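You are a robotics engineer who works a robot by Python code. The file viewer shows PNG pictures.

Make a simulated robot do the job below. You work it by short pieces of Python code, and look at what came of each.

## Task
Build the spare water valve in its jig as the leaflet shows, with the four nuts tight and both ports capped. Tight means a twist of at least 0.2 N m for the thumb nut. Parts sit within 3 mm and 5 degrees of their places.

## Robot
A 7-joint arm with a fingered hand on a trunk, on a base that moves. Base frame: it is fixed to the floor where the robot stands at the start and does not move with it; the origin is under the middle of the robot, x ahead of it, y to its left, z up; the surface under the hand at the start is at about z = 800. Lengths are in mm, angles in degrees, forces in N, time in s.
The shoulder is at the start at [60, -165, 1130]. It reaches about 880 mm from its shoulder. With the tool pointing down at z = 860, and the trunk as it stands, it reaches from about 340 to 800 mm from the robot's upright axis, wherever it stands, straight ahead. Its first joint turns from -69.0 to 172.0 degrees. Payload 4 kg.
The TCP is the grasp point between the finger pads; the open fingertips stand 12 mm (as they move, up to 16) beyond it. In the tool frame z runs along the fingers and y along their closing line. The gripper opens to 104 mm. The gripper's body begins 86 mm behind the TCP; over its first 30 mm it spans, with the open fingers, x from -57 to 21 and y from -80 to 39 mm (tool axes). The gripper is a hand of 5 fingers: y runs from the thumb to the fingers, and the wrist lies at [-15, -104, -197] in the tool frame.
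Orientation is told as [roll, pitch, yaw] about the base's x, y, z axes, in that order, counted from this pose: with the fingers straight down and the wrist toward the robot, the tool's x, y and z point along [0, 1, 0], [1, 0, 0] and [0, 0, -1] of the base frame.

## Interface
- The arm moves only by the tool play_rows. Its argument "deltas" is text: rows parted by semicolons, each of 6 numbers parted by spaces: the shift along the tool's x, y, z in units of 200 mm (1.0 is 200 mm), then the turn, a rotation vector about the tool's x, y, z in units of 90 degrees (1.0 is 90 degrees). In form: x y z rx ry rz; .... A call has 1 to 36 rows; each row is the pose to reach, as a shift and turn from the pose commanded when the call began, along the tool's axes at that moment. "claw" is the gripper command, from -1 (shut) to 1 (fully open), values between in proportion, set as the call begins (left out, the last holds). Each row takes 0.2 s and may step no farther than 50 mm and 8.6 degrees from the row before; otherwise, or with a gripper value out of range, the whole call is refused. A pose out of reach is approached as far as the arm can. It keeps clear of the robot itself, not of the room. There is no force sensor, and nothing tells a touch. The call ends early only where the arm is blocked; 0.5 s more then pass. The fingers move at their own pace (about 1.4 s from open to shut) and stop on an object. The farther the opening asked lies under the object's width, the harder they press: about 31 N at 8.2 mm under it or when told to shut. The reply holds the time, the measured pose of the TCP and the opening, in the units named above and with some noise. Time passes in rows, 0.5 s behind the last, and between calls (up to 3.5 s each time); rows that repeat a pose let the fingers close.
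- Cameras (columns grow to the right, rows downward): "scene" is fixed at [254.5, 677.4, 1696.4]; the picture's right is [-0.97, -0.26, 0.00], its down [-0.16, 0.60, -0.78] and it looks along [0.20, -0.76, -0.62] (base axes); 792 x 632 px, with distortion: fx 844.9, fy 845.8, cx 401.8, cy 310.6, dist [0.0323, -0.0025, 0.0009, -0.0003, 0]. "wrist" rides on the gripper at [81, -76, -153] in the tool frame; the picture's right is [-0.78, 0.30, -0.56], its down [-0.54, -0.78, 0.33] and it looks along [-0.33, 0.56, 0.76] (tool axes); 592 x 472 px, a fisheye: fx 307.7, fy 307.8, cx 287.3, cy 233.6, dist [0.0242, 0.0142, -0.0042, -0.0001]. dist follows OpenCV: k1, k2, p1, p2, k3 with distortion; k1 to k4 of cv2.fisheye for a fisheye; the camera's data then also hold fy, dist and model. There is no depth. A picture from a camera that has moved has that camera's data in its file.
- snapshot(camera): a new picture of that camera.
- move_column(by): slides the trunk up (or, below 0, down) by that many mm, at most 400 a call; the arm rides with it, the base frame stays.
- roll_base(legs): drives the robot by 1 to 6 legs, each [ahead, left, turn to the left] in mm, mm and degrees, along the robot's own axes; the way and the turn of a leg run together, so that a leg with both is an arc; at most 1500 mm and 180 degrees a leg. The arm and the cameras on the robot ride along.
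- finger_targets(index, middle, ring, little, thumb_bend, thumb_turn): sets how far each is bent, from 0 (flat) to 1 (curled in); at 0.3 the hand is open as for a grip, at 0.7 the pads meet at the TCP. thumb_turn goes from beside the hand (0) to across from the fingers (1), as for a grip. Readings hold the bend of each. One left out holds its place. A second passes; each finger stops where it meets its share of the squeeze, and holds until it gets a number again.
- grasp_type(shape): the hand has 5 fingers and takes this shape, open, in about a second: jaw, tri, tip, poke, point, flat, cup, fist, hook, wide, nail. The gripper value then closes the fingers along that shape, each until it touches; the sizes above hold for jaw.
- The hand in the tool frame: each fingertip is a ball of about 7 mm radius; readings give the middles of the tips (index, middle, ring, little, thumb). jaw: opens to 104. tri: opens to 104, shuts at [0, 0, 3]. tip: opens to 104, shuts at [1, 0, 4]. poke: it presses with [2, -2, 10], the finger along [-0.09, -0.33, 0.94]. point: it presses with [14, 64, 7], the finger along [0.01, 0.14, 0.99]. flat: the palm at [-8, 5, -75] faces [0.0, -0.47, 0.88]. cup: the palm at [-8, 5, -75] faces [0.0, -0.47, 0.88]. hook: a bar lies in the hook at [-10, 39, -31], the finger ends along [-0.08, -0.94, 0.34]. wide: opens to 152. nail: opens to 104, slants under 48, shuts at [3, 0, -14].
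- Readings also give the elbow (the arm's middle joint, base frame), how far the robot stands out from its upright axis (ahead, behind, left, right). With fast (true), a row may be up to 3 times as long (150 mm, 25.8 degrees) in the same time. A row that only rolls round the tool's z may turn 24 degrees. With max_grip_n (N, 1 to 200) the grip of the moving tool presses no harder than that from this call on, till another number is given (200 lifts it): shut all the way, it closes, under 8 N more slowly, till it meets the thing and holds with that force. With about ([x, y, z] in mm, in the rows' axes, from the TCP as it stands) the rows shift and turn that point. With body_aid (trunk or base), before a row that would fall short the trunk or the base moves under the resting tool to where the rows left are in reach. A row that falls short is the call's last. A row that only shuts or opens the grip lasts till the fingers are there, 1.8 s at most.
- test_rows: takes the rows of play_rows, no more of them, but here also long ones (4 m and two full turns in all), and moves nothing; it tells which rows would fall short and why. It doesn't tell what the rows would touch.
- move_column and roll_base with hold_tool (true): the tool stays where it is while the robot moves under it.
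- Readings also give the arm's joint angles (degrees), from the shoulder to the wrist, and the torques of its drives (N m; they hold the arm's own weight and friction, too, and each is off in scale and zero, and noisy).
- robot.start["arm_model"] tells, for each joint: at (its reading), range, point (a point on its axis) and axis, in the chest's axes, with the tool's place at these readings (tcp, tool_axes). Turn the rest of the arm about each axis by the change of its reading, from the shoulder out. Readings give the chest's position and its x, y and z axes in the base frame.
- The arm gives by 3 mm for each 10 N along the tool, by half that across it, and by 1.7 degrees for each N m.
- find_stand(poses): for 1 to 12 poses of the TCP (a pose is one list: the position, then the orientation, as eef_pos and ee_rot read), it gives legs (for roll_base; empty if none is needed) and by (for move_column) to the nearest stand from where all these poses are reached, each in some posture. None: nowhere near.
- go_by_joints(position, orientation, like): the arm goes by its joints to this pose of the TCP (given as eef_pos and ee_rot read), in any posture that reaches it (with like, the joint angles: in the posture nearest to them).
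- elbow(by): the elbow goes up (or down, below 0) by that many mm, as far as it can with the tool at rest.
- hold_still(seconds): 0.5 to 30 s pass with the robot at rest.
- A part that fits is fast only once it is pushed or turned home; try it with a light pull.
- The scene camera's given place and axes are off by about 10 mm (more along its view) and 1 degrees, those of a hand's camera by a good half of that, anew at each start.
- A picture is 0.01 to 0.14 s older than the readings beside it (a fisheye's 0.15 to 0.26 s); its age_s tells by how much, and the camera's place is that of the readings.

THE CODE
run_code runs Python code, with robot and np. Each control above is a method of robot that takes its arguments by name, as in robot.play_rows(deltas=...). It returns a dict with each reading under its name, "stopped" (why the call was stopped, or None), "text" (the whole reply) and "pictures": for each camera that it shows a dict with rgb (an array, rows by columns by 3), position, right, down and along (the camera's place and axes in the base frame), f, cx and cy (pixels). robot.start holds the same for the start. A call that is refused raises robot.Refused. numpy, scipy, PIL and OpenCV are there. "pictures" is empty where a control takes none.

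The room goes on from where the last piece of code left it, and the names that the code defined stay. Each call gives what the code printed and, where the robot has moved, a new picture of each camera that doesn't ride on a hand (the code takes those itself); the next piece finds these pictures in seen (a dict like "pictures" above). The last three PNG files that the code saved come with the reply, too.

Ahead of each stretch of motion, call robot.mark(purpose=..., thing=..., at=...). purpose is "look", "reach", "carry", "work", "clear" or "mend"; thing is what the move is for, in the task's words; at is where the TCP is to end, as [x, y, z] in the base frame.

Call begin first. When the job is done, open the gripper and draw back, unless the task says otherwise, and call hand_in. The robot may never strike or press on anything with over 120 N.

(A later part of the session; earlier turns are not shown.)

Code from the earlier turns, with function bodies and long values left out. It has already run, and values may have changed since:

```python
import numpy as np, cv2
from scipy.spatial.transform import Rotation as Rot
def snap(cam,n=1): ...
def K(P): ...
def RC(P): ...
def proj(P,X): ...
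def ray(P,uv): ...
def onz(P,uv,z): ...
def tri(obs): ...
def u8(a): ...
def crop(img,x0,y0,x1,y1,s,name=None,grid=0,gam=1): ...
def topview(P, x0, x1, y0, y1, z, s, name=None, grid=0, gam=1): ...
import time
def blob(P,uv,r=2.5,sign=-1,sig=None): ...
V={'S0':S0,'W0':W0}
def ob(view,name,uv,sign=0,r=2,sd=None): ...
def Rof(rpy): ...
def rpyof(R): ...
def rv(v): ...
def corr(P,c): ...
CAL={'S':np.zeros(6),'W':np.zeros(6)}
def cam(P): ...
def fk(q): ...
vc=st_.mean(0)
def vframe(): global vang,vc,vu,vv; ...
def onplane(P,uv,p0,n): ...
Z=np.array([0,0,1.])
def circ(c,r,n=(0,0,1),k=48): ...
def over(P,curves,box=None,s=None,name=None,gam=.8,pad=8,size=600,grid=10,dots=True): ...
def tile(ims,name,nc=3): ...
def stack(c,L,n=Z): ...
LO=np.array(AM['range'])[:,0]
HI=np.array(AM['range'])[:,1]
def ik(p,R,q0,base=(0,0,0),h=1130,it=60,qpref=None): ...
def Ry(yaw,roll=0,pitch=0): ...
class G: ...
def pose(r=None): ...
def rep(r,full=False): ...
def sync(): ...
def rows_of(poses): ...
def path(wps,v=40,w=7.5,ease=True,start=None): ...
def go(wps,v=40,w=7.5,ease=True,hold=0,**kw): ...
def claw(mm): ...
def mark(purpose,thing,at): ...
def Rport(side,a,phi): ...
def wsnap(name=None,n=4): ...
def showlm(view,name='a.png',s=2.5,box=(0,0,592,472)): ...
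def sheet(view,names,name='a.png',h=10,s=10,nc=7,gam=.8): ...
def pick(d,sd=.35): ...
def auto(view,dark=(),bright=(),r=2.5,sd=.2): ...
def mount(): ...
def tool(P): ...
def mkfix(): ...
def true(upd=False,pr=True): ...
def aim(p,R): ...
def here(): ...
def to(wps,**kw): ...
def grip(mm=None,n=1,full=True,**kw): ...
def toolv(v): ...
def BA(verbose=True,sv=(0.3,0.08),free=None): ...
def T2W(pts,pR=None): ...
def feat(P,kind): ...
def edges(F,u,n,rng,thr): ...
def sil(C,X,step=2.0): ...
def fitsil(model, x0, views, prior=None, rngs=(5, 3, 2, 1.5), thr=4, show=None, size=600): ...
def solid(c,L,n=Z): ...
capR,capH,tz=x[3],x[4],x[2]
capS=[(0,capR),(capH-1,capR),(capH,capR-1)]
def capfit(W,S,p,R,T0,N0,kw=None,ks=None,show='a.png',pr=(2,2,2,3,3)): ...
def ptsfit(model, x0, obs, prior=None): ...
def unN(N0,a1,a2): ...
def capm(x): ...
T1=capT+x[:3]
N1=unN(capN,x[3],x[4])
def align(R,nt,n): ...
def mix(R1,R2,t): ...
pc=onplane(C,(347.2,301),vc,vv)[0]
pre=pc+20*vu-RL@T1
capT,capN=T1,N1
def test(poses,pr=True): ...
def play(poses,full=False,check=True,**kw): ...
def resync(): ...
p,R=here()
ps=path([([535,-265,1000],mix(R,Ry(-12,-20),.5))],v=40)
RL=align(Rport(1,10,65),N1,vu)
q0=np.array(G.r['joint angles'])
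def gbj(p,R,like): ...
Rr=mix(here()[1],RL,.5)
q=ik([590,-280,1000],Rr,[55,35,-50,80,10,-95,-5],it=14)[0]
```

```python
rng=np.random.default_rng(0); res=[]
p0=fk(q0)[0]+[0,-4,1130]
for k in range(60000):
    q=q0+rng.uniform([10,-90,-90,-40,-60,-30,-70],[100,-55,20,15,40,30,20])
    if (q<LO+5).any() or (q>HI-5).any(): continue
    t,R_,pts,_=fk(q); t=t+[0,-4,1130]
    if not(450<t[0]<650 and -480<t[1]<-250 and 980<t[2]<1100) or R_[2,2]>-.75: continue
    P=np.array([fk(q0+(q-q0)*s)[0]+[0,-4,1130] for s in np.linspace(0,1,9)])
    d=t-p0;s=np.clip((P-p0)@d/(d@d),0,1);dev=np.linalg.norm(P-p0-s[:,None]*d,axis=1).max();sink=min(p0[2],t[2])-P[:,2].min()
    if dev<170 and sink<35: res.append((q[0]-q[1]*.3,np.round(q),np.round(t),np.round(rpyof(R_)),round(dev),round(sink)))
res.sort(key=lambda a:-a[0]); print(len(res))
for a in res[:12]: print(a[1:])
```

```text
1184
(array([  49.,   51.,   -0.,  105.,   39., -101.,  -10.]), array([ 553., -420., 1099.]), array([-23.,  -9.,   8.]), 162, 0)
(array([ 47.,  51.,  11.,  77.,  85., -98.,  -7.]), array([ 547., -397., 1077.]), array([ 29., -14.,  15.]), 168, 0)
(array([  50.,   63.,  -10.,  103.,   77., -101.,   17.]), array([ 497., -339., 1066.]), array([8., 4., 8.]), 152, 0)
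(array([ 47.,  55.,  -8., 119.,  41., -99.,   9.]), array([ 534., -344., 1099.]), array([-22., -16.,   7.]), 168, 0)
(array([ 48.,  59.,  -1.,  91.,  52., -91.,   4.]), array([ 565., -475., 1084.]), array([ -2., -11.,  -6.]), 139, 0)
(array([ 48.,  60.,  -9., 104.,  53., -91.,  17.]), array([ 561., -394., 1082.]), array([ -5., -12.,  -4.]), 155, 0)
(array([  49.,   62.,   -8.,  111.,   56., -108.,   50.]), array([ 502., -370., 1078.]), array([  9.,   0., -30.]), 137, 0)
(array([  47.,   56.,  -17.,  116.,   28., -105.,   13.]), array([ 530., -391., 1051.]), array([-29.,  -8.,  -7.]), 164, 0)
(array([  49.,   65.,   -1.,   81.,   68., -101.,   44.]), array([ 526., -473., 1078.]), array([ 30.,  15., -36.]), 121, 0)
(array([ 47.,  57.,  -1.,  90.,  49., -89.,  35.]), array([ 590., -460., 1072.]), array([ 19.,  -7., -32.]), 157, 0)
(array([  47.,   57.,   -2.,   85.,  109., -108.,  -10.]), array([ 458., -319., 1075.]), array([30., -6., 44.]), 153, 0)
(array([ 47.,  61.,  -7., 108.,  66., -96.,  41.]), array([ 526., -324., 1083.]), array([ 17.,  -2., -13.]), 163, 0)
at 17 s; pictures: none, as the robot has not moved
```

```python
pp=[545,-385,1065];Rr=Rof([-15,-6,-3])
q,e,a,el=ik(pp,Rr,[42,58,-10,105,50,-100,15],it=12); print(q,e)
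mark('mend','left port cap',pp)
try: gbj(pp,Rr,q); print(G.r['elbow'],G.r['chest position'])
except robot.Refused as e: print('refused',e)
p,R=true(True)
for phi in (55,65,75):
    RL=align(Rport(1,10,phi),N1,vu); pre=pc+20*vu-RL@T1
    wps=[([600,-290,940],mix(R,RL,.6)),(pre+[-2,10,25],RL),(pre,RL)]
    print(phi,test(path([aim(*w) for w in wps],v=35,w=7)))
```

```text
[ 49.99  57.62 -13.07 107.48  44.78 -99.87  13.29] 5.684341886080802e-14
refused it found no way there; nothing moved
  true [ 534.71 -263.66  999.51] [-30.07   7.92  -6.86] defl [-0.29  1.34 -0.49] [ 0.24 -0.03  0.08]
TEST: would fall short: row 5, 6, 7, 8, 9, 10 (row 5: joint 1, 2 at its end (1 is at the shoulder); short by 13.0 mm and 4.0 degrees; another posture of the arm reaches the last pose; with body_aid the robot looks for a place from which the rows are in reach)

55 False
TEST: would fall short: row 5, 6, 7, 8, 9, 10 (row 5: joint 1, 2 at its end (1 is at the shoulder); short by 13.0 mm and 4.0 degrees; another posture of the arm reaches the last pose; with body_aid the robot looks for a place from which the rows are in reach)

65 False
TEST: would fall short: row 5, 6, 7, 8, 9, 10 (row 5: joint 1, 2 at its end (1 is at the shoulder); short by 13.0 mm and 4.0 degrees; another posture of the arm reaches the last pose; with body_aid the robot looks for a place from which the rows are in reach)

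75 False
at 17 s; pictures: scene
```

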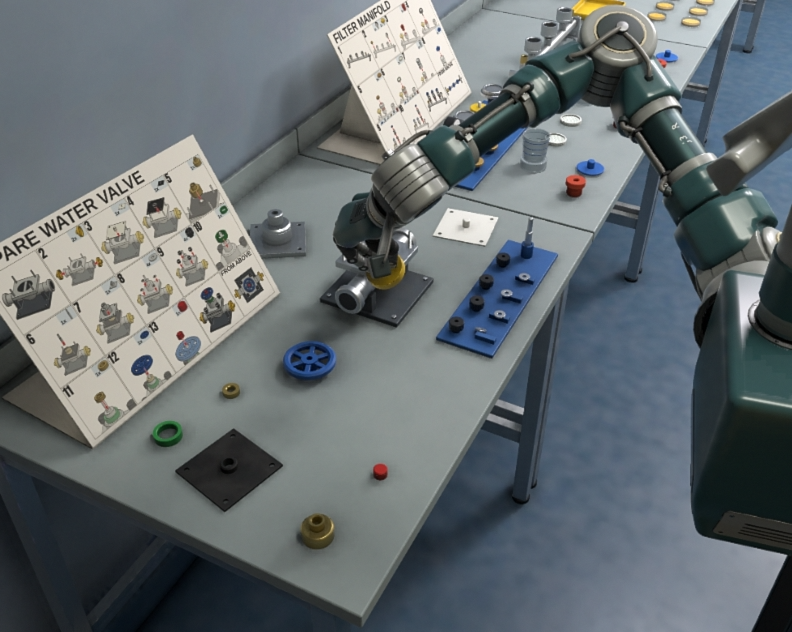

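```python
RL=align(Rport(1,10,65),N1,vu); pre=pc+20*vu-RL@T1
t0=time.time()
def tt(wps,**k):
    ps=path([aim(*w) for w in wps],v=48,w=8.4,ease=False)
    if len(ps)>36: return 'long'
    t=robot.test_rows(deltas=rows_of(ps))['text']; return 'OK %d'%len(ps) if t.startswith('every') else t[17:110].replace('\n',' ')
for via in ([470,-400,1000],[450,-450,1050],[400,-430,1080],[500,-480,1050],[400,-450,980],[500,-520,980],[430,-380,1080]):
    Rv=Ry(0,-5)
    wps=[(via,Rv),([590,max(via[1],-420),1000],Ry(-5,-15)),([600,-290,940],mix(R,RL,.6)),(pre,RL)]
    print(via,tt(wps))
print(time.time()-t0)
```

```text
[470, -400, 1000]  row 12, 13, 14 (row 12: joint 1, 2 at its end (1 is at the shoulder); short by 25.0 mm and 8
[450, -450, 1050]  row 14, 15, 16 (row 14: joint 1, 2 at its end (1 is at the shoulder); short by 25.0 mm and 8
[400, -430, 1080]  row 16, 17, 18 (row 16: joint 1, 2 at its end (1 is at the shoulder); short by 26.0 mm and 8
[500, -480, 1050]  row 14, 15, 16 (row 14: joint 1, 2 at its end (1 is at the shoulder); short by 27.0 mm and 8
[400, -450, 980]  row 15, 16, 17 (row 15: joint 1, 2 at its end (1 is at the shoulder); short by 25.0 mm and 8
[500, -520, 980]  row 15, 16, 17 (row 15: joint 1, 2 at its end (1 is at the shoulder); short by 27.0 mm and 8
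[430, -380, 1080]  row 14, 15, 16 (row 14: joint 1, 2 at its end (1 is at the shoulder); short by 26.0 mm and 8
3.5983853340148926
at 17 s; pictures: scene
```

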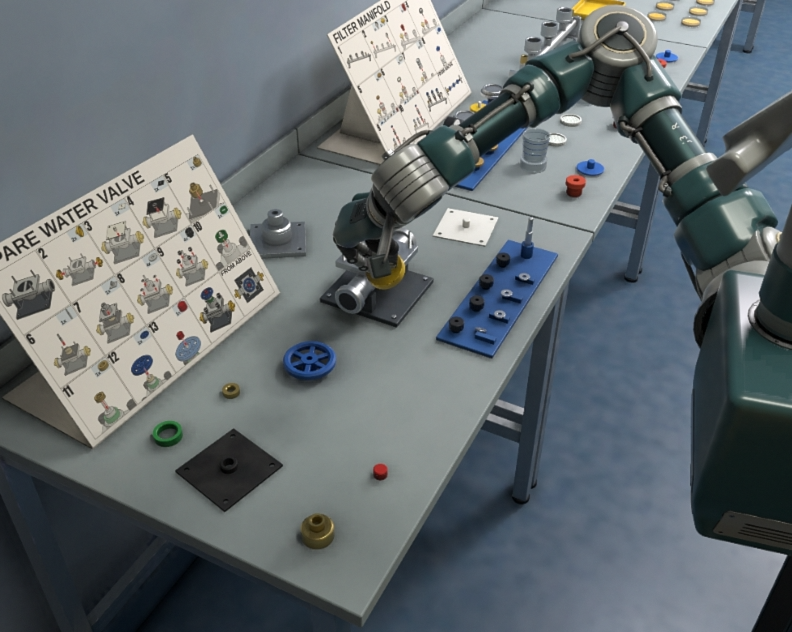

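```python
from scipy.optimize import minimize
def jpath(qa,qb,n=11): return [fk(qa+(qb-qa)*s) for s in np.linspace(0,1,n)]
def cost(q,q1=35,det=False):
    F=jpath(q0,q);P=np.array([f[0] for f in F])+[0,-4,1130];t=P[-1];d=t-p0
    s=np.clip((P-p0)@d/(d@d),0,1);dev=np.linalg.norm(P-p0-s[:,None]*d,axis=1).max();sink=min(p0[2],t[2])-P[:,2].min()
    dev2=np.linalg.norm(P-p0-np.linspace(0,1,11)[:,None]*d,axis=1).max()
    if det: return np.round(q),np.round(t),np.round(rpyof(F[-1][1])),round(dev),round(dev2),round(sink)
    pen=max(0,q1-q[0])*20+max(0,q[1]-75)*20+max(0,990-t[2])*3+max(0,t[2]-1100)+max(0,F[-1][1][2,2]+.8)*2000+np.maximum(0,LO+10-q).sum()*20+np.maximum(0,q-HI+10).sum()*20
    return dev2+3*sink+pen+.25*np.linalg.norm(t-[560,-330,1000])
cands=[]
for q1 in (25,40,55):
    o=minimize(cost,[q1,65,0,95,60,-100,30],args=(q1,),method='Nelder-Mead',options=dict(maxfev=1500,initial_simplex=np.array([q1,65,0,95,60,-100,30])+np.vstack([np.zeros(7),np.eye(7)*12]))); print(cost(o.x,det=True)); cands.append(o.x)
```

```text
(array([ 25.,  75.,  -0.,  94., 114., -52., -24.]), array([ 560., -358., 1100.]), array([ 13., -35.,  24.]), 89, 111, 0)
(array([ 40.,  75.,  -7., 117.,  74., -76.,  14.]), array([ 507., -323., 1100.]), array([ -6., -16.,  15.]), 112, 146, 0)
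(array([  55.,   75.,  -17.,  134.,   67., -102.,   36.]), array([ 424., -304., 1100.]), array([-15.,  -8.,   1.]), 118, 156, 0)
at 17 s; pictures: none, as the robot has not moved
```

```python
done=False
for q in (cands[1],cands[0]):
    t,R_,_,_=fk(q); t=t+[2,-6,1129]
    mark('mend','left port cap',t)
    try: gbj(t,R_,q); print(G.r['elbow'],G.r['chest position']); done=True; break
    except robot.Refused as e: print('refused',e)
if done:
    p,R=true(True)
    for phi in (55,65,75):
        RL=align(Rport(1,10,phi),N1,vu); pre=pc+20*vu-RL@T1
        print(phi,tt([([600,-285,940],mix(R,RL,.6)),(pre+[-2,10,25],RL),(pre,RL),(pre-30*vu,RL)]))
```

```text
refused it found no way there; nothing moved
refused it found no way there; nothing moved
at 17 s; pictures: scene
```

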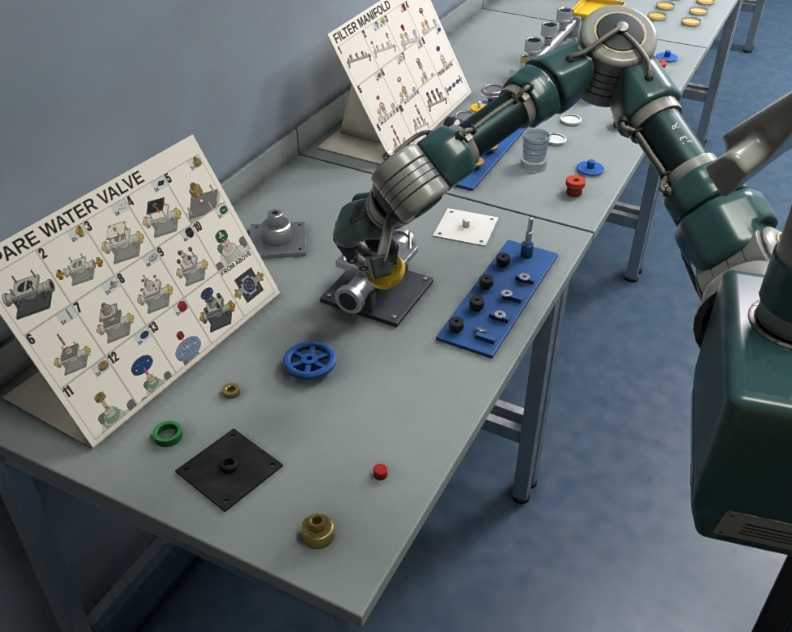

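```python
RL=align(Rport(1,10,65),N1,vu); pre=pc+20*vu-RL@T1
print(robot.test_rows(deltas=rows_of([aim([600,-285,980],RL)]))['text'])
print(robot.find_stand(poses=[[float(x) for x in np.r_[pre,rpyof(RL)]]])['text'])
try:
    mark('mend','left port cap',[590,-280,990])
    r=robot.go_by_joints(position=[590,-280,990],orientation=[float(x) for x in rpyof(RL)])
    G.cp,G.cR=np.array([590,-280,990.]),RL; G.op=np.zeros(3);G.oR=np.eye(3); rep(r,True)
except robot.Refused as e: print('refused',e)
```

```text
would fall short: row 1 (row 1: joint 1, 2 at its end (1 is at the shoulder); short by 26.0 mm and 18.0 degrees; another posture of the arm reaches the last pose; with body_aid the robot looks for a place from which the rows are in reach)
fingertips at the last pose, as now bent (base frame): [[601.0, -286.0, 965.0], [603.0, -290.0, 987.0], [620.0, -227.0, 1017.0], [623.0, -226.0, 1028.0], [582.0, -285.0, 986.0]]
legs: []
by: -100.0
refused it found no way there; nothing moved
at 17 s; pictures: scene
```

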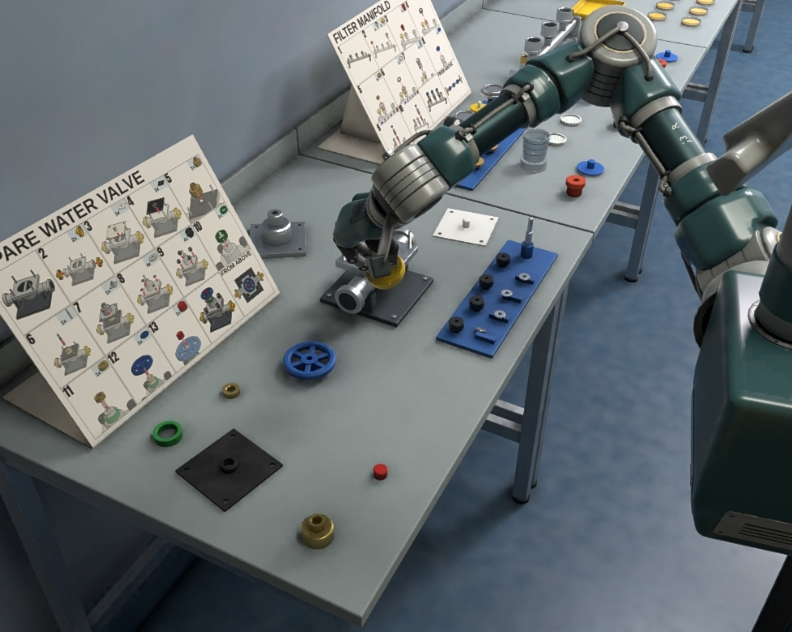

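```python
mark('mend','left port cap',[460,-410,1030])
to([([460,-410,1030],Ry(0,-5))],v=45,full=True); print(G.r['elbow'],G.r['chest position']); p,R=true(True)
q0=np.array(G.r['joint angles']); p0=fk(q0)[0]+[0,-4,1130]
for q1 in (20,45,70):
    q,e,a,el=ik(p,R,[q1,80,q0[2]-(q1-q0[0]),*q0[3:]],base=(2,-4,0),it=12); print(cost(q,det=True),el)
```

```text
t 19.0 pos [458.4, -409.4, 1030.1] rot [-5.2, 0.2, 0.0] w 5.1 | meas-cmd [-1.9  1.9 -0.4] [0.  0.2 0.1] | q [-32, 87, 52, 115, 78, -77, 21] 
   tips [[7.1, 8.8, 4.6], [-9.4, 0.6, 2.4], [-26.1, -4.5, -65.9], [-36.9, -6.0, -69.0], [2.3, -16.1, 2.4]] bend [0.68, 0.72, 1.0, 1.0, 0.64, 1.0] tq [7.68, 12.6, 8.12, 0.18, -0.47, 0.51, 0.0]
[69.5, -507.4, 1120.5] [1.5, -4.4, 1130.4]
  true [ 458.84 -408.91 1031.2 ] [-5.14  0.29 -0.05] defl [-1.16  1.09  1.2 ] [-0.14  0.29 -0.05]
(array([  9.,  79.,  18., 114.,  73., -85.,  18.]), array([ 457., -409., 1031.]), array([-5.,  0., -0.]), 9, 11, 0) [  88.74 -499.86 1078.31]
(array([ 39.,  97., -25., 114.,  83., -68.,  22.]), array([ 457., -409., 1031.]), array([-5.,  0., -0.]), 20, 22, 0) [  56.21 -502.99 1167.38]
(array([ 67.,  93., -50., 114.,  81., -72.,  21.]), array([ 457., -409., 1031.]), array([-5.,  0., -0.]), 16, 17, 0) [  62.16 -504.69 1145.55]
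at 19 s; pictures: scene
```

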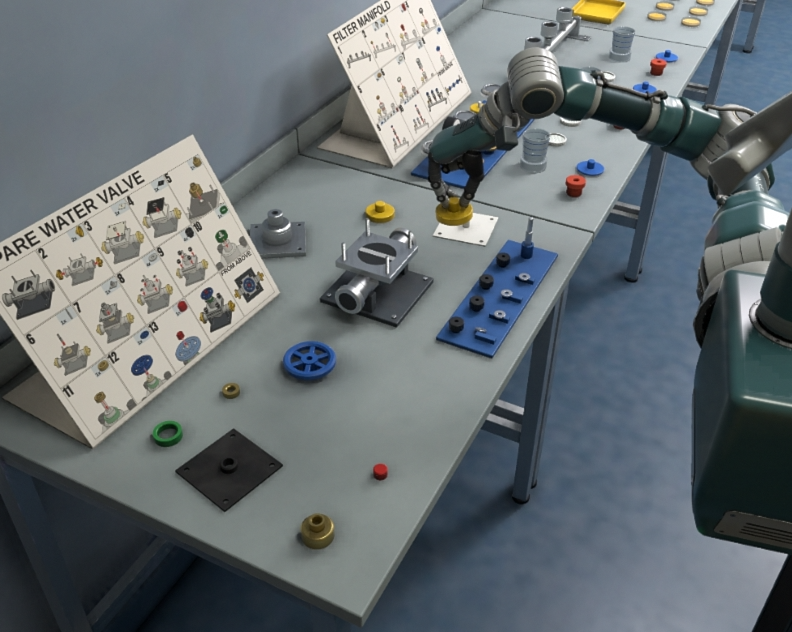

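```python
done=False
for pp,Rr,like in (([550,-340,1010],Rof([-18,3,-2]),[60,60,-45,100,45,-90,15]),([510,-390,1025],Ry(0,-8),[55,75,-40,108,65,-80,20]),(p,R,[67,90,-50,114,81,-72,21])):
    q,e,a,el=ik(pp,Rr,like,base=(2,-4,0),it=12); print(cost(q,det=True))
    mark('mend','left port cap',pp)
    try: gbj(pp,Rr,q); print(G.r['elbow'],G.r['chest position']); done=True; break
    except robot.Refused as e: print('refused',e)
if done:
    p,R=true(True)
    for phi in (55,65,75):
        RL=align(Rport(1,10,phi),N1,vu); pre=pc+20*vu-RL@T1
        print(phi,tt([([600,-285,940],mix(R,RL,.6)),(pre+[-2,10,25],RL),(pre,RL),(pre-30*vu,RL)]))
```

```text
(array([ 62.,  61., -40., 108.,  50., -97.,  24.]), array([ 548., -340., 1010.]), array([-18.,   3.,  -2.]), 58, 73, 36)
t 22.7 pos [550.5, -340.7, 1008.9] rot [-17.8, 3.2, -2.0] w 5.4 | meas-cmd [ 0.5 -0.7 -1.1] [ 0.2  0.2 -0. ] | q [62, 60, -39, 108, 49, -99, 24] 
   tips [[6.8, 7.9, 4.7], [-8.6, 1.9, 3.4], [-26.1, -4.5, -65.9], [-36.9, -6.0, -69.0], [-1.4, -16.5, 2.9]] bend [0.68, 0.71, 1.0, 1.0, 0.63, 1.0] tq [12.36, 6.34, 7.26, 1.83, -0.65, 0.46, 0.04]
[227.9, -453.1, 1056.6] [3.1, -2.9, 1128.2]
  true [ 549.73 -341.05 1010.03] [-17.95   3.21  -2.08] defl [-0.27 -1.05  0.03] [ 0.06  0.21 -0.08]
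55 OK 9
65 OK 9
75 OK 9
at 23 s; pictures: scene
```

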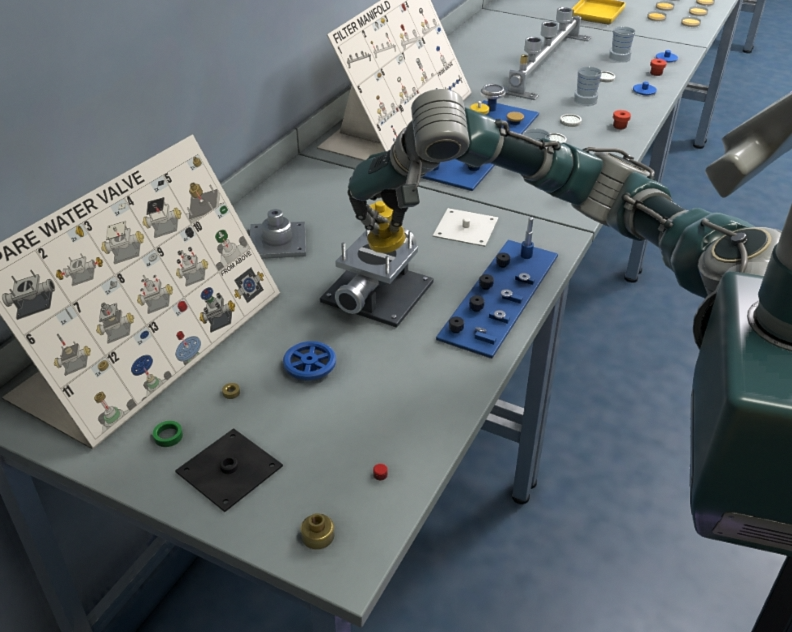

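```python
W=wsnap(); S=snap('scene',8)
def wcam(P,p,R):
    # wrist camera placed on a given tool pose
    Q=dict(P); Q['position']=p+R@G.Mp; Q['right'],Q['down'],Q['along']=(R@G.MR).T; return corr(Q,CAL['W'])
cw,cs=cam(W),cam(S)
cur=capm(np.zeros(5))
tile([over(cw,cur,size=750,gam=.7,pad=12),over(cs,cur,size=750,gam=.7)],'a.png')
```

```text
at 23 s; pictures: a.png
```

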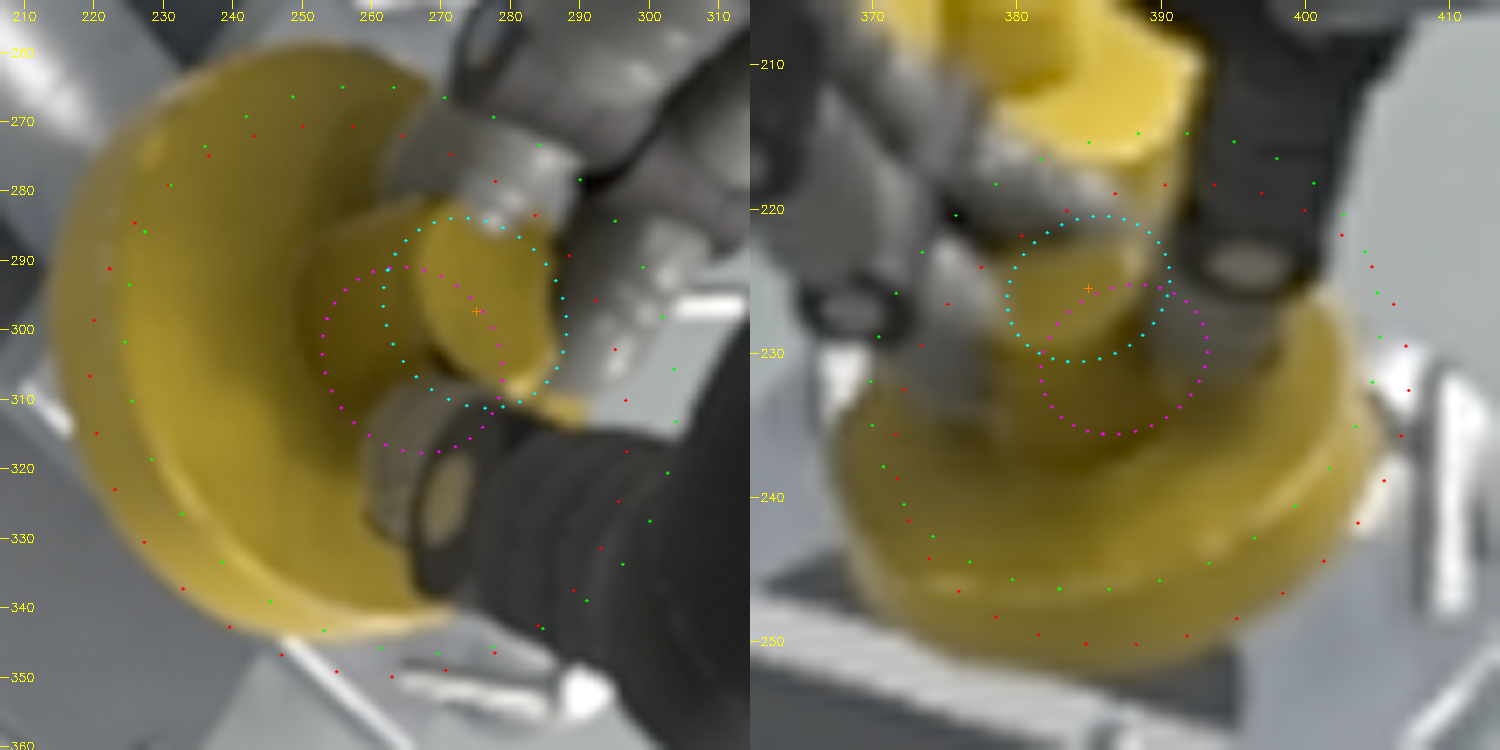

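```python
x=ptsfit(capm,[3,2,0,-10,-5],[(cw,3,[(266.7,290),(269,300),(275,307),(281,309.5),(270,282.5)]),(cw,2,[(249.3,292),(251,303),(257,284)]),(cw,0,[(213.7,297),(216.5,280),(218,317),(228,333),(240,342)]),(cw,1,[(252,259),(240,261.5),(262,261),(223.7,290),(225,307),(232,322),(245,336.5),(265,342.5)]),
 (cs,0,[(385,252.5),(375,251.3),(397,248),(403,242)]),(cs,1,[(385,246),(375,246),(398,239),(367,237),(402.8,231)]),(cs,3,[(378.8,227),(382,230),(386.5,228)])])
T1=capT+x[:3];N1=unN(capN,x[3],x[4]);print(T1,N1,np.degrees(np.arctan2(N1[:2],-N1[2])),T1+20*N1)
tile([over(cw,capm(x),size=600,gam=.7),over(cs,capm(x),size=600,gam=.7)],'a.png')
```

```text
ptsfit [ 8.58  0.54  0.92 19.56  4.24] rms 1.05
[ 8.03 -5.62 24.03] [-0.17  0.13 -0.98] [-9.84  7.75] [ 4.64 -2.96  4.5 ]
at 23 s; pictures: a.png
```

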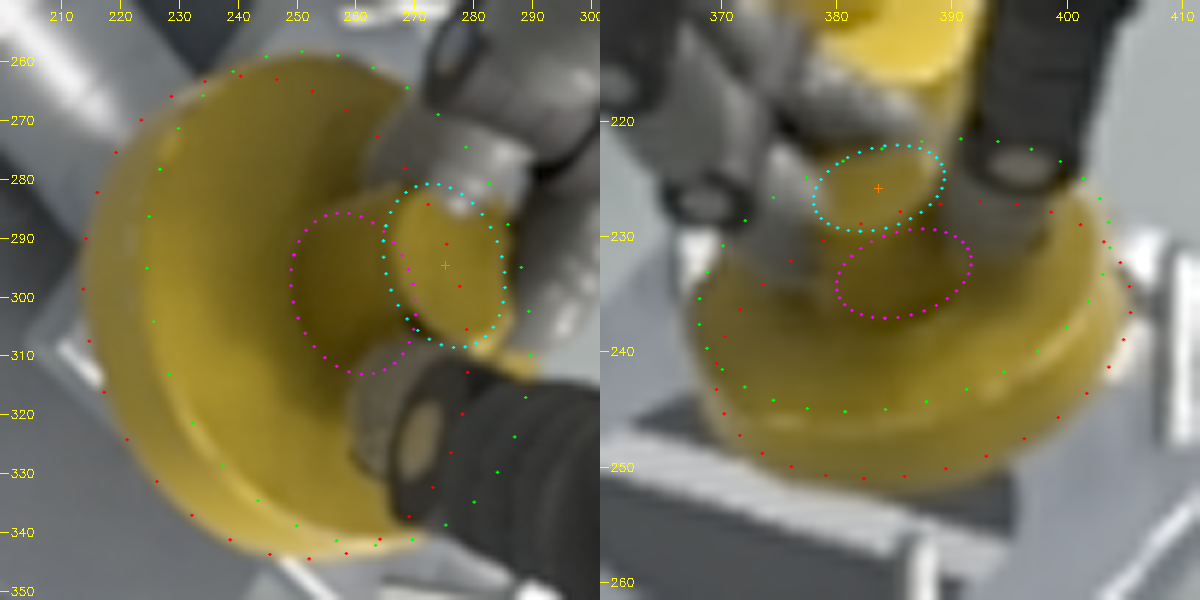

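```python
T1=np.array([6.5,-4.5,25.]);N1=np.array([-.2,.12,-.97]);N1/=np.linalg.norm(N1)
Rd=align(Ry(-12),N1,Z); spot=np.array([530,-262,800.2])
pd=spot-Rd@T1; print(pd,rpyof(Rd))
mark('mend','left port cap',pd)
to([(pd+[0,-10,80],Rd),(pd+[0,0,9],Rd)],v=35,hold=2,full=True); p,R=true(True)
W=wsnap(); S=snap('scene',8); cw,cs=cam(W),cam(S)
capT,capN=T1,N1
T1,N1=capfit(W,S,p,R,capT,capN,pr=(3,3,3,8,8)); print(T1,N1,R@N1,p+R@T1)
```

```text
[ 531.08 -263.56  826.35] [-11.65  -6.91 -11.29]
t 24.6 pos [531.3, -262.1, 833.5] rot [-11.8, -7.1, -11.0] w 5.4 | meas-cmd [-0.1  0.4 -1.8] [-0.1  0.   0.2] | q [37, 57, -48, 119, 21, -85, 57] 
   tips [[6.8, 7.9, 4.7], [-8.6, 1.9, 3.4], [-26.1, -4.5, -65.9], [-36.9, -6.0, -69.0], [-1.4, -16.5, 2.9]] bend [0.68, 0.71, 1.0, 1.0, 0.63, 1.0] tq [11.66, 8.01, 7.28, 3.38, -0.78, 0.17, -0.06]
  true [ 529.7  -262.46  833.4 ] [-11.71  -7.01 -10.86] defl [-1.38  1.1  -1.95] [-0.08 -0.08  0.43]
  fit [ 0.37 -0.81 -0.38  5.12 -0.41] [(56, 0.16), (60, 0.49)]
[ 6.87 -5.31 24.62] [-0.11  0.13 -0.99] [0.02 0.09 1.  ] [ 527.9  -260.35  807.44]
at 25 s; pictures: scene, a.png
```

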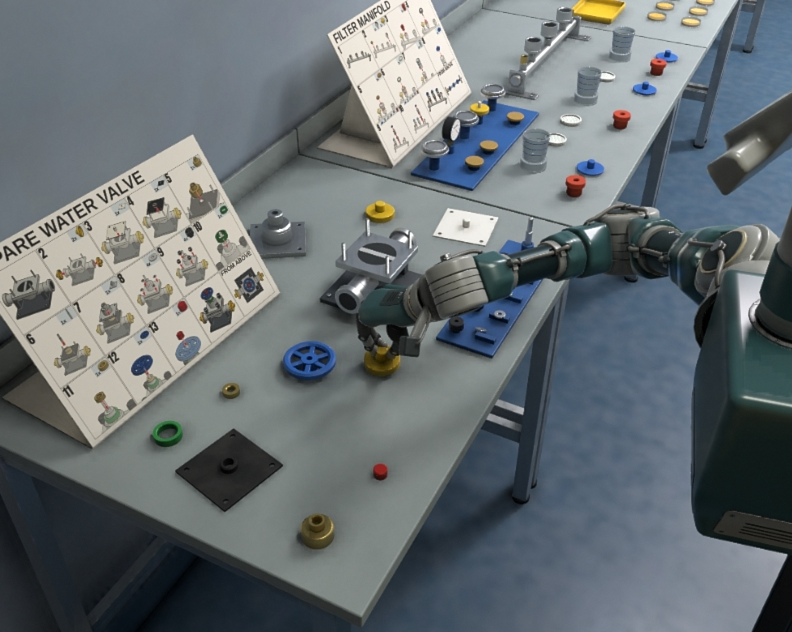

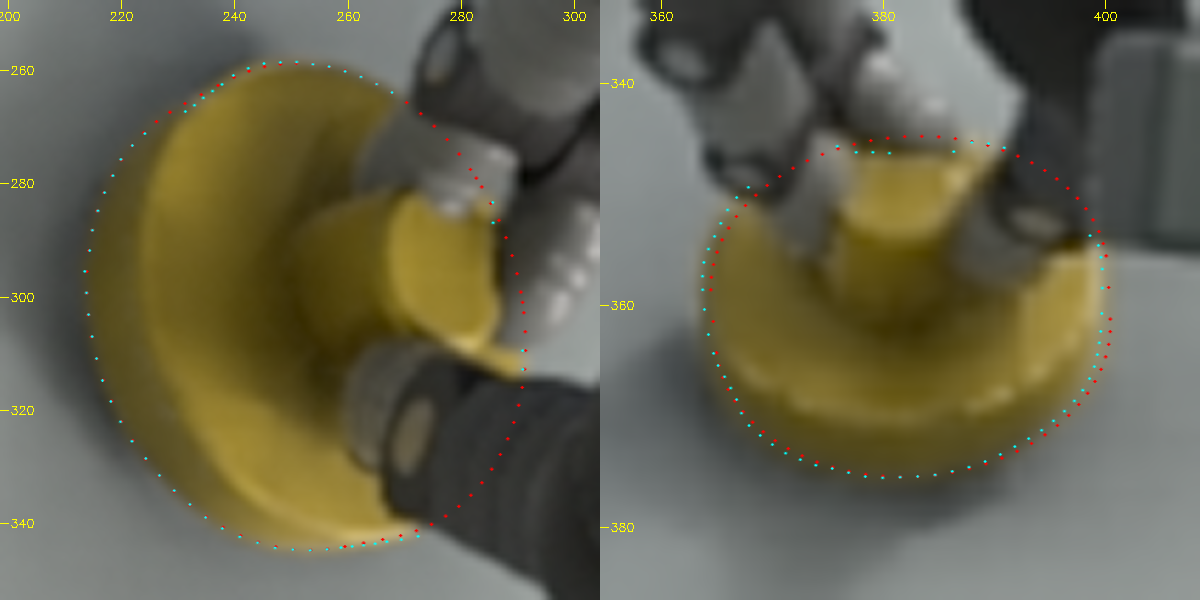

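```python
V['W4']=W
to([(p-[0,0,6.5],None)],v=6); true()
grip(34,n=1); 
p,R=here()
RA=Ry(-12,12)
mark('mend','left port cap',[528,-260,834])
to([([528,-260,836],RA)],hold=2,full=True); p,R=true(True)
W=wsnap('W5'); S=snap('scene',8)
x=fitsil(lambda x:[solid([x[0],x[1],tz],capS)],[528,-260],[(cam(W),'yellow',1),(cam(S),'yellow',.01)],show='b.png')
x2=fitsil(lambda x:[solid([x[0],x[1],tz],capS)],[528,-260],[(cam(S),'yellow',1)])
showlm('W4','a.png',1.6);showlm('W5','c.png',1.6)
```

```text
t 25.3 pos [531.8, -262.2, 827.5] rot [-11.8, -7.1, -11.0] w 5.4 | meas-cmd [ 0.4  0.3 -1.3] [-0.1  0.   0.2] | q [37, 57, -48, 119, 20, -84, 57] 
  true [ 531.41 -262.49  828.38] [-11.73  -7.22 -10.78] defl [ 1.71 -0.03  1.48] [-0.06 -0.21  0.07]
t 27.0 pos [531.7, -262.1, 827.4] rot [-11.8, -7.1, -11.0] w 34.7 | meas-cmd [ 0.3  0.4 -1.4] [-0.1  0.   0.2] | q [37, 57, -48, 119, 20, -84, 57] 
   tips [[7.7, 24.6, 4.3], [-9.2, 24.0, 4.1], [-25.3, -6.4, -57.3], [-35.9, -8.4, -63.4], [0.0, -24.7, 2.2]] bend [0.57, 0.57, 0.96, 0.97, 0.56, 1.0] tq [11.21, 8.04, 7.0, 3.42, -0.81, 0.22, 0.03]
t 28.6 pos [530.3, -259.7, 838.3] rot [12.1, 0.1, -12.1] w 34.7 | meas-cmd [0.6 0.4 0.4] [0.1 0.2 0.2] | q [30, 66, -37, 115, 46, -64, 58] 
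   tips [[7.7, 24.6, 4.3], [-9.2, 24.0, 4.1], [-25.1, -6.9, -56.2], [-35.5, -8.3, -62.3], [0.0, -24.7, 2.2]] bend [0.57, 0.57, 0.95, 0.96, 0.56, 1.0] tq [9.82, 10.62, 7.79, 3.1, -0.57, 0.49, -0.05]
  true [ 529.48 -260.76  837.67] [ 12.14   0.07 -12.22] defl [ 1.48 -0.76  1.67] [ 0.15  0.04 -0.22]
  fit [ 529.82 -258.57] [(57, 0.32), (63, 0.36)]
  fit [ 529.62 -257.65] [(66, 0.09)]
at 29 s; pictures: scene, b.png, a.png, c.png
```

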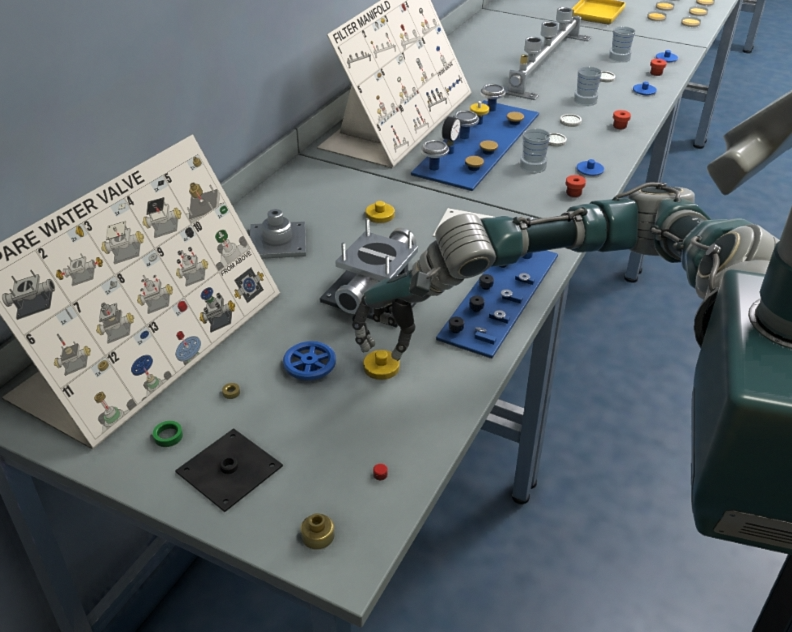

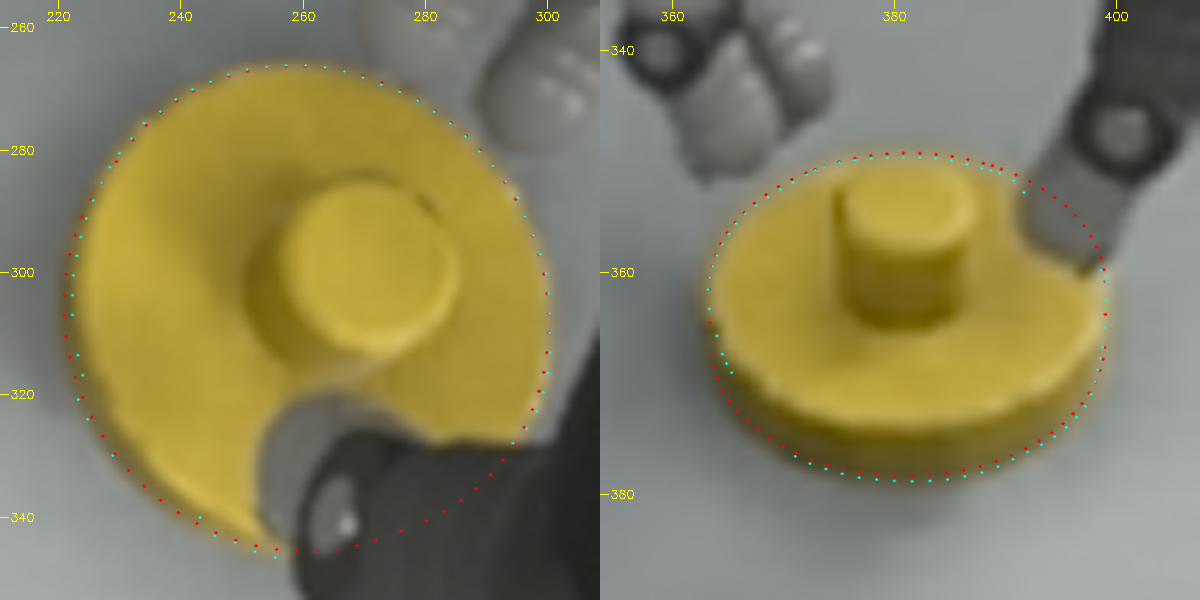

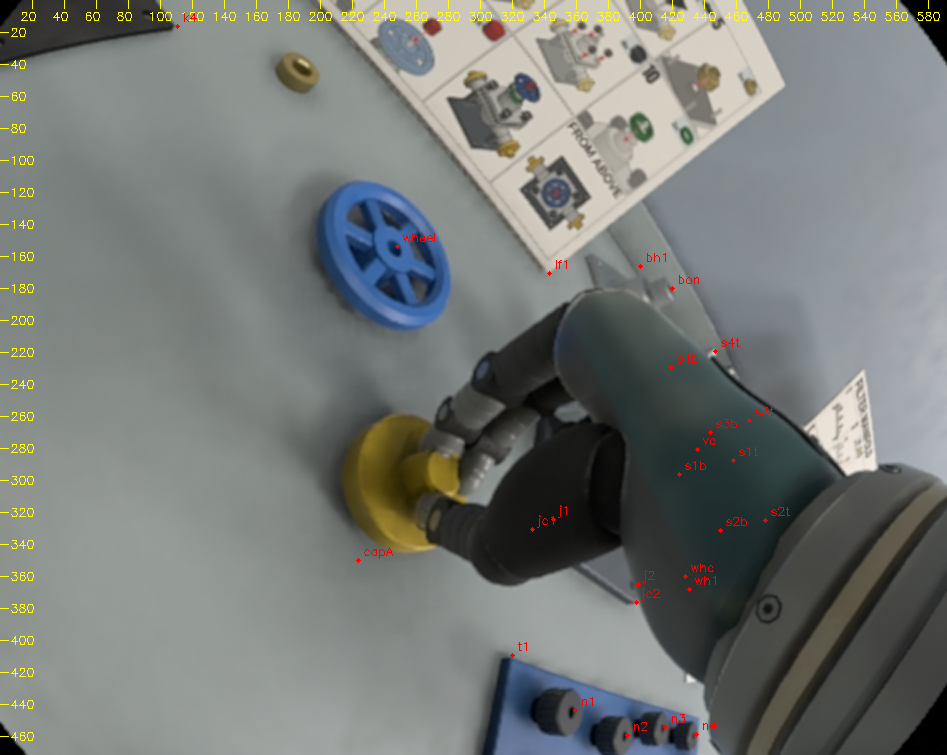

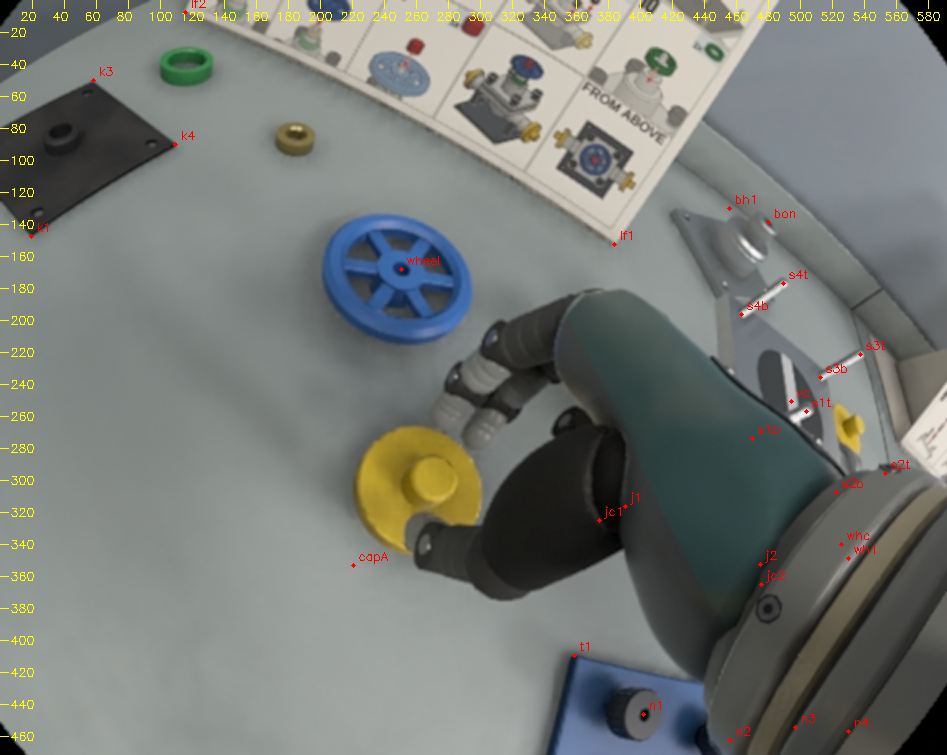

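```python
def true(upd=False,pr=True,k=.6):
    P=robot.snapshot(camera='wrist')['pictures']['wrist']; P['r']={a:v for a,v in G.r.items() if a not in('pictures','text')}
    if not G.cams or G.cams[-1]['r']['time_s']!=P['r']['time_s']: G.cams.append({a:v for a,v in P.items() if a!='rgb'})
    p1,R1=tool(P); p2,R2=pose(); p=(p1+p2)/2; R=mix(R1,R2,.5); dp=p-G.cp; dR=R@G.cR.T
    if pr: print('  true',np.round(p,1),np.round(rpyof(R),1),'defl',np.round(dp-G.op,1),np.round(np.degrees(Rot.from_matrix(dR@G.oR.T).as_rotvec()),1))
    if upd: G.op=G.op+k*(dp-G.op); G.oR=mix(G.oR,dR,k)
    return p,R
def resync():
    G.cp,G.cR=true(False,False); G.op=np.zeros(3); G.oR=np.eye(3)
ps=mount(); print(len(ps),ps.mean(0),ps.std(0),G.Mp)
rr=np.array([np.degrees(Rot.from_matrix(pose(c['r'])[1].T@RC(c)@G.MR.T).as_rotvec()) for c in G.cams]); print(rr.std(0))
print([np.round(np.array(l['eef_pos']),1).tolist() for l in G.log[-3:]])
true(True,k=1)
gA=np.r_[529.8,-258.3,822.3]-RA@[-.3,.3,3.6]; print(gA)
mark('mend','left port cap',gA)
to([(gA,RA)],v=7,full=True); true()
grip(11.5,n=1,max_grip_n=7); true()
W=wsnap(); crop(W['rgb'],210,230,350,370,4,'a.png',10,.7);
```

```text
28 [  81.06  -76.7  -152.84] [0.74 0.84 0.57] [  81.05  -76.58 -152.87]
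[0.06 0.09 0.08]
[[531.8, -262.2, 827.5], [531.7, -262.1, 827.4], [530.3, -259.7, 838.3]]
  true [ 530.1 -260.1  838. ] [ 12.1   0.1 -12.2] defl [0.6 0.6 0.4] [-0.   0.   0.1]
[ 529.41 -258.68  825.88]
t 29.5 pos [528.4, -258.5, 827.7] rot [12.1, 0.0, -12.0] w 35.0 | meas-cmd [-0.6  0.1  1.9] [0.2 0.2 0.2] | q [29, 65, -37, 115, 44, -62, 59] 
   tips [[7.7, 24.6, 4.3], [-9.2, 24.0, 4.1], [-25.1, -6.9, -56.2], [-35.5, -8.3, -62.3], [0.0, -24.7, 2.2]] bend [0.57, 0.57, 0.95, 0.96, 0.56, 1.0] tq [8.65, 10.54, 6.7, 2.9, -0.39, 0.32, -0.03]
  true [ 528.4 -258.6  827.4] [ 12.1  -0.1 -12. ] defl [-1.   0.1  1.5] [ 0.1 -0.1 -0. ]
t 30.8 pos [528.4, -258.2, 824.9] rot [12.1, 0.1, -12.1] w 20.0 | meas-cmd [-0.6  0.4 -0.9] [0.2 0.3 0.1] | q [29, 65, -37, 115, 44, -62, 59] 
   tips [[9.5, 15.5, 3.1], [-8.7, 14.1, 2.7], [-24.3, -5.5, -62.5], [-36.3, -7.9, -68.0], [-0.6, -12.7, 2.4]] bend [0.64, 0.65, 1.0, 1.0, 0.63, 1.0] tq [10.2, 10.16, 7.85, 3.03, -0.49, 0.48, -0.01]
  true [ 528.3 -258.1  824.9] [ 12.1   0.1 -12.1] defl [-1.1  0.6 -1. ] [ 0.1  0.1 -0.1]
at 31 s; pictures: scene, a.png
```

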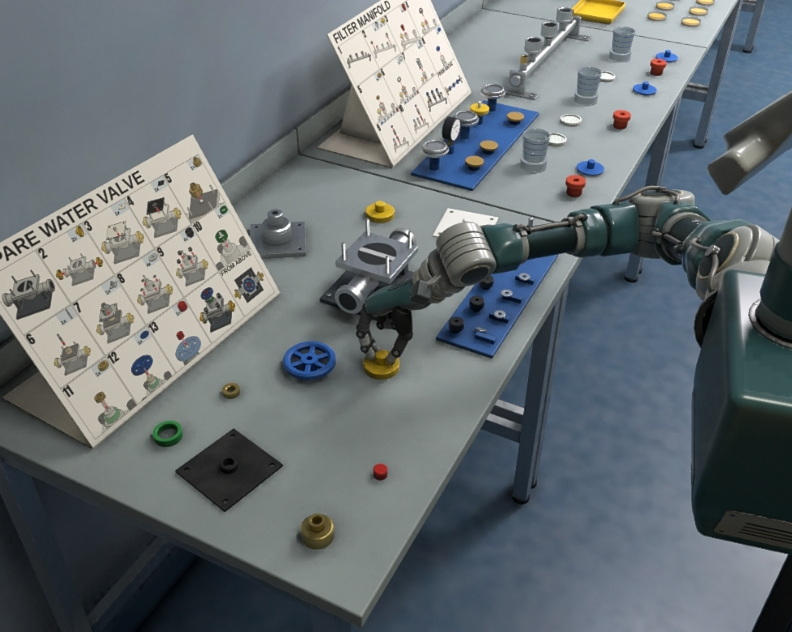

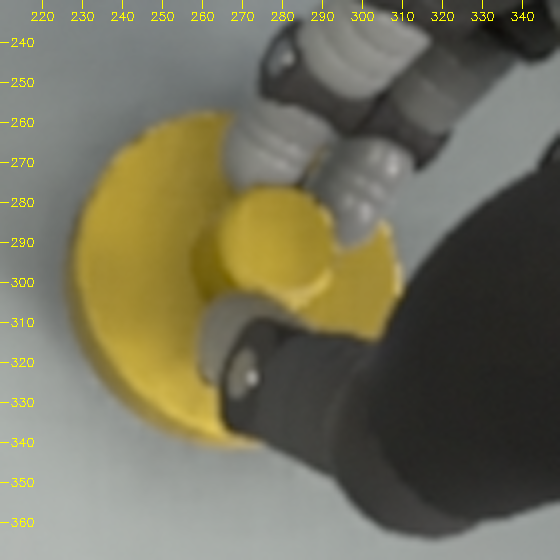

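```python
p,R=true(True,False)
x=fitsil(lambda x:[solid([x[0],x[1],tz],capS)],[529.8,-258.5],[(wcam(W,p,R),'yellow',1)])
capT=R.T@(np.r_[x,tz]-p); capN=R.T@Z; print(capT,capN)
mark('carry','left port cap',pc+25*vu)
p0_,R0_=here()
play([(G.cp,G.cR)]*3+path([aim(p0_+[0,0,12],R0_),aim(p0_+[15,0,45],R0_)],v=20)+[aim(p0_+[15,0,45],R0_)]*2,True,max_grip_n=12); p,R=true(True)
W=wsnap(); S=snap('scene',8)
def capfit(W,S,p,R,T0,N0,kw=None,ks=None,show='a.png',pr=(2,2,2,3,3)):
    un=lambda x:(T0+x[:3],unN(N0,x[3],x[4]))
    vs=[(wcam(W,p,R),'yellow',1,kw)]+([(cam(S),'yellow',.4,ks)] if S is not None else [])
    x=fitsil(lambda x:[solid(p+R@un(x)[0],capS,R@un(x)[1])],np.zeros(5),vs,prior=pr,show=show,rngs=(3,2,1.5))
    return un(x)
T1,N1=capfit(W,S,p,R,capT,capN); print(T1,N1)
```

```text
fit [ 529.98 -256.58] [(47, 0.24)]
[-3.41  1.36 24.51] [ 0.21 -0.   -0.98]
t 32.7 pos [544.8, -257.5, 869.6] rot [12.1, 0.2, -12.1] w 17.0 | meas-cmd [ 0.8  1.1 -1.2] [0.2 0.4 0.1] | q [37, 64, -37, 114, 50, -68, 56] 
   tips [[8.8, 15.3, 3.8], [-8.7, 14.1, 2.7], [-25.0, -5.7, -64.6], [-36.6, -6.0, -71.1], [-0.6, -12.7, 2.4]] bend [0.64, 0.66, 1.0, 1.0, 0.64, 1.0] tq [10.65, 9.94, 7.77, 2.77, -0.58, 0.62, -0.02]
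  true [ 544.  -257.4  869.7] [ 12.1   0.1 -12.1] defl [ 0.3  0.9 -0.6] [ 0.   0.  -0.1]
  fit [ 0.29 -0.43  0.12 -0.42  0.18] [(53, 0.14), (63, 0.2)]
[-3.12  0.94 24.63] [ 0.22  0.   -0.98]
at 33 s; pictures: scene, a.png
```

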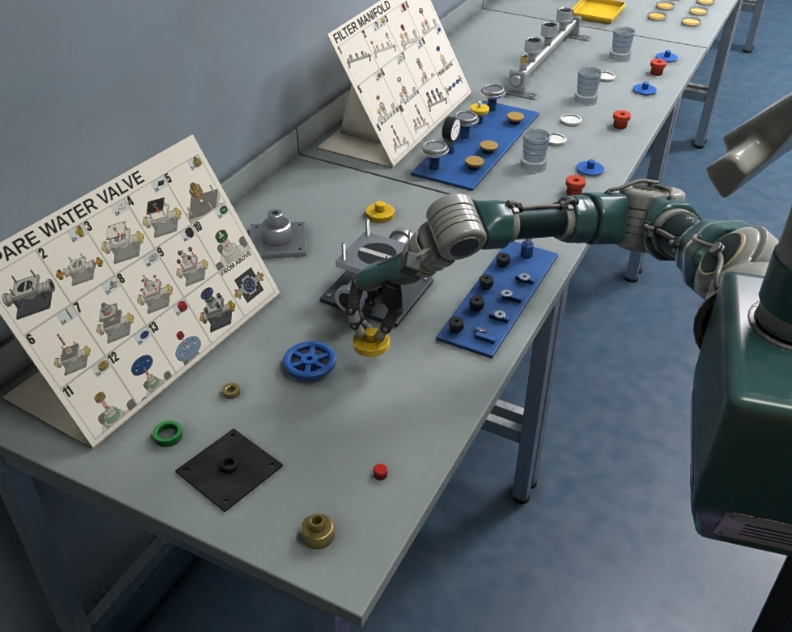

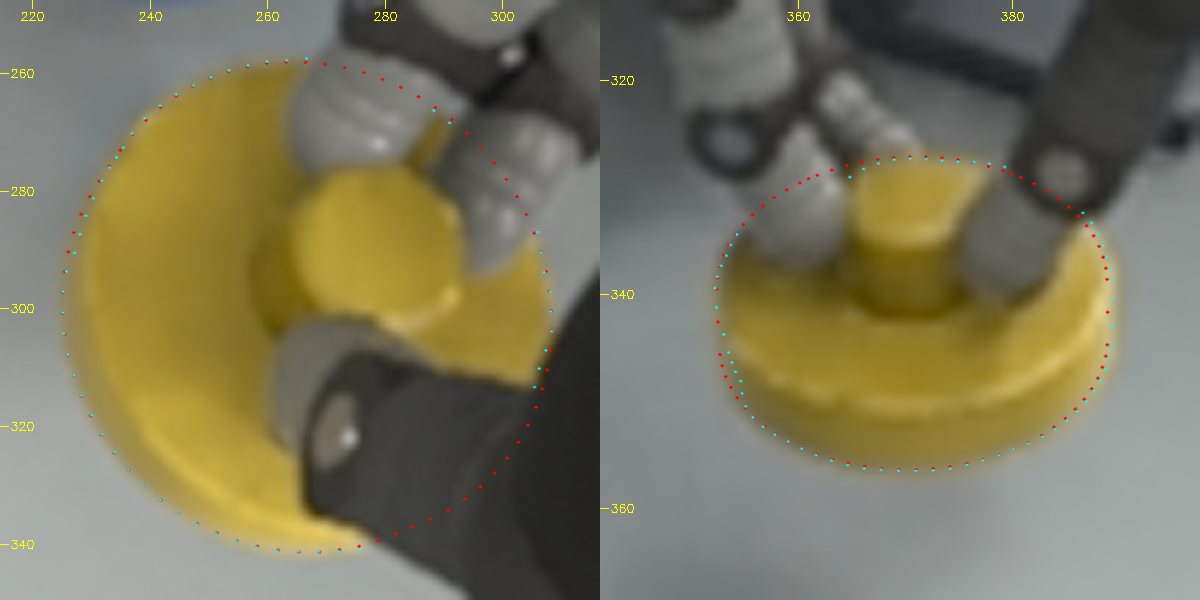

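```python
C=cam('S0'); pc=onplane(C,(347.2,301),vc,vv)[0]
RL=align(Rport(1,12,60),N1,vu); pre=pc+14*vu-RL@T1; print(pre,rpyof(RL))
p,R=here()
mark('carry','left port cap',pre)
to([(p*.4+pre*.6+[0,14,26],mix(R,RL,.65)),(pre+[-3,8,14],RL),(pre,RL)],v=22,w=7,hold=3,full=True); p,R=true(True)
W=wsnap('W6'); S=snap('scene',8)
capT,capN=T1,N1
T1,N1=capfit(W,None,p,R,capT,capN,show=None,pr=(1,1,.5,3,3)); print(T1,N1)
cur=capm(np.zeros(5))[:2]+stack(pc,[(0,25),(-8,25)],vu)
tile([over(wcam(W,p,R),cur,size=750,gam=.7),over(cam(S),cur,size=750,gam=.7)],'a.png'); showlm('W6','b.png',2)
```

```text
[ 619.58 -303.26  852.64] [-77.41  30.   -11.84]
t 36.8 pos [620.2, -303.6, 853.1] rot [-77.6, 29.8, -11.8] w 17.0 | meas-cmd [ 0.5  0.5 -0.3] [-0.   0.1  0.2] | q [70, 27, -86, 70, 17, -107, 3] 
   tips [[8.8, 15.3, 3.8], [-10.0, 13.0, 2.8], [-25.0, -5.7, -64.6], [-36.6, -6.0, -71.1], [-0.6, -12.7, 2.4]] bend [0.64, 0.66, 1.0, 1.0, 0.64, 1.0] tq [18.83, 2.98, 6.42, 1.83, -1.06, -0.45, 0.07]
  true [ 619.7 -303.6  853.6] [-77.6  29.9 -11.8] defl [ 0.1 -0.3  1. ] [-0.2 -0.1  0.2]
  fit [ 0.74 -0.14 -0.13  0.21 -0.29] [(49, 0.21)]
[-2.38  0.8  24.51] [ 0.21 -0.   -0.98]
at 37 s; pictures: scene, a.png, b.png
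```

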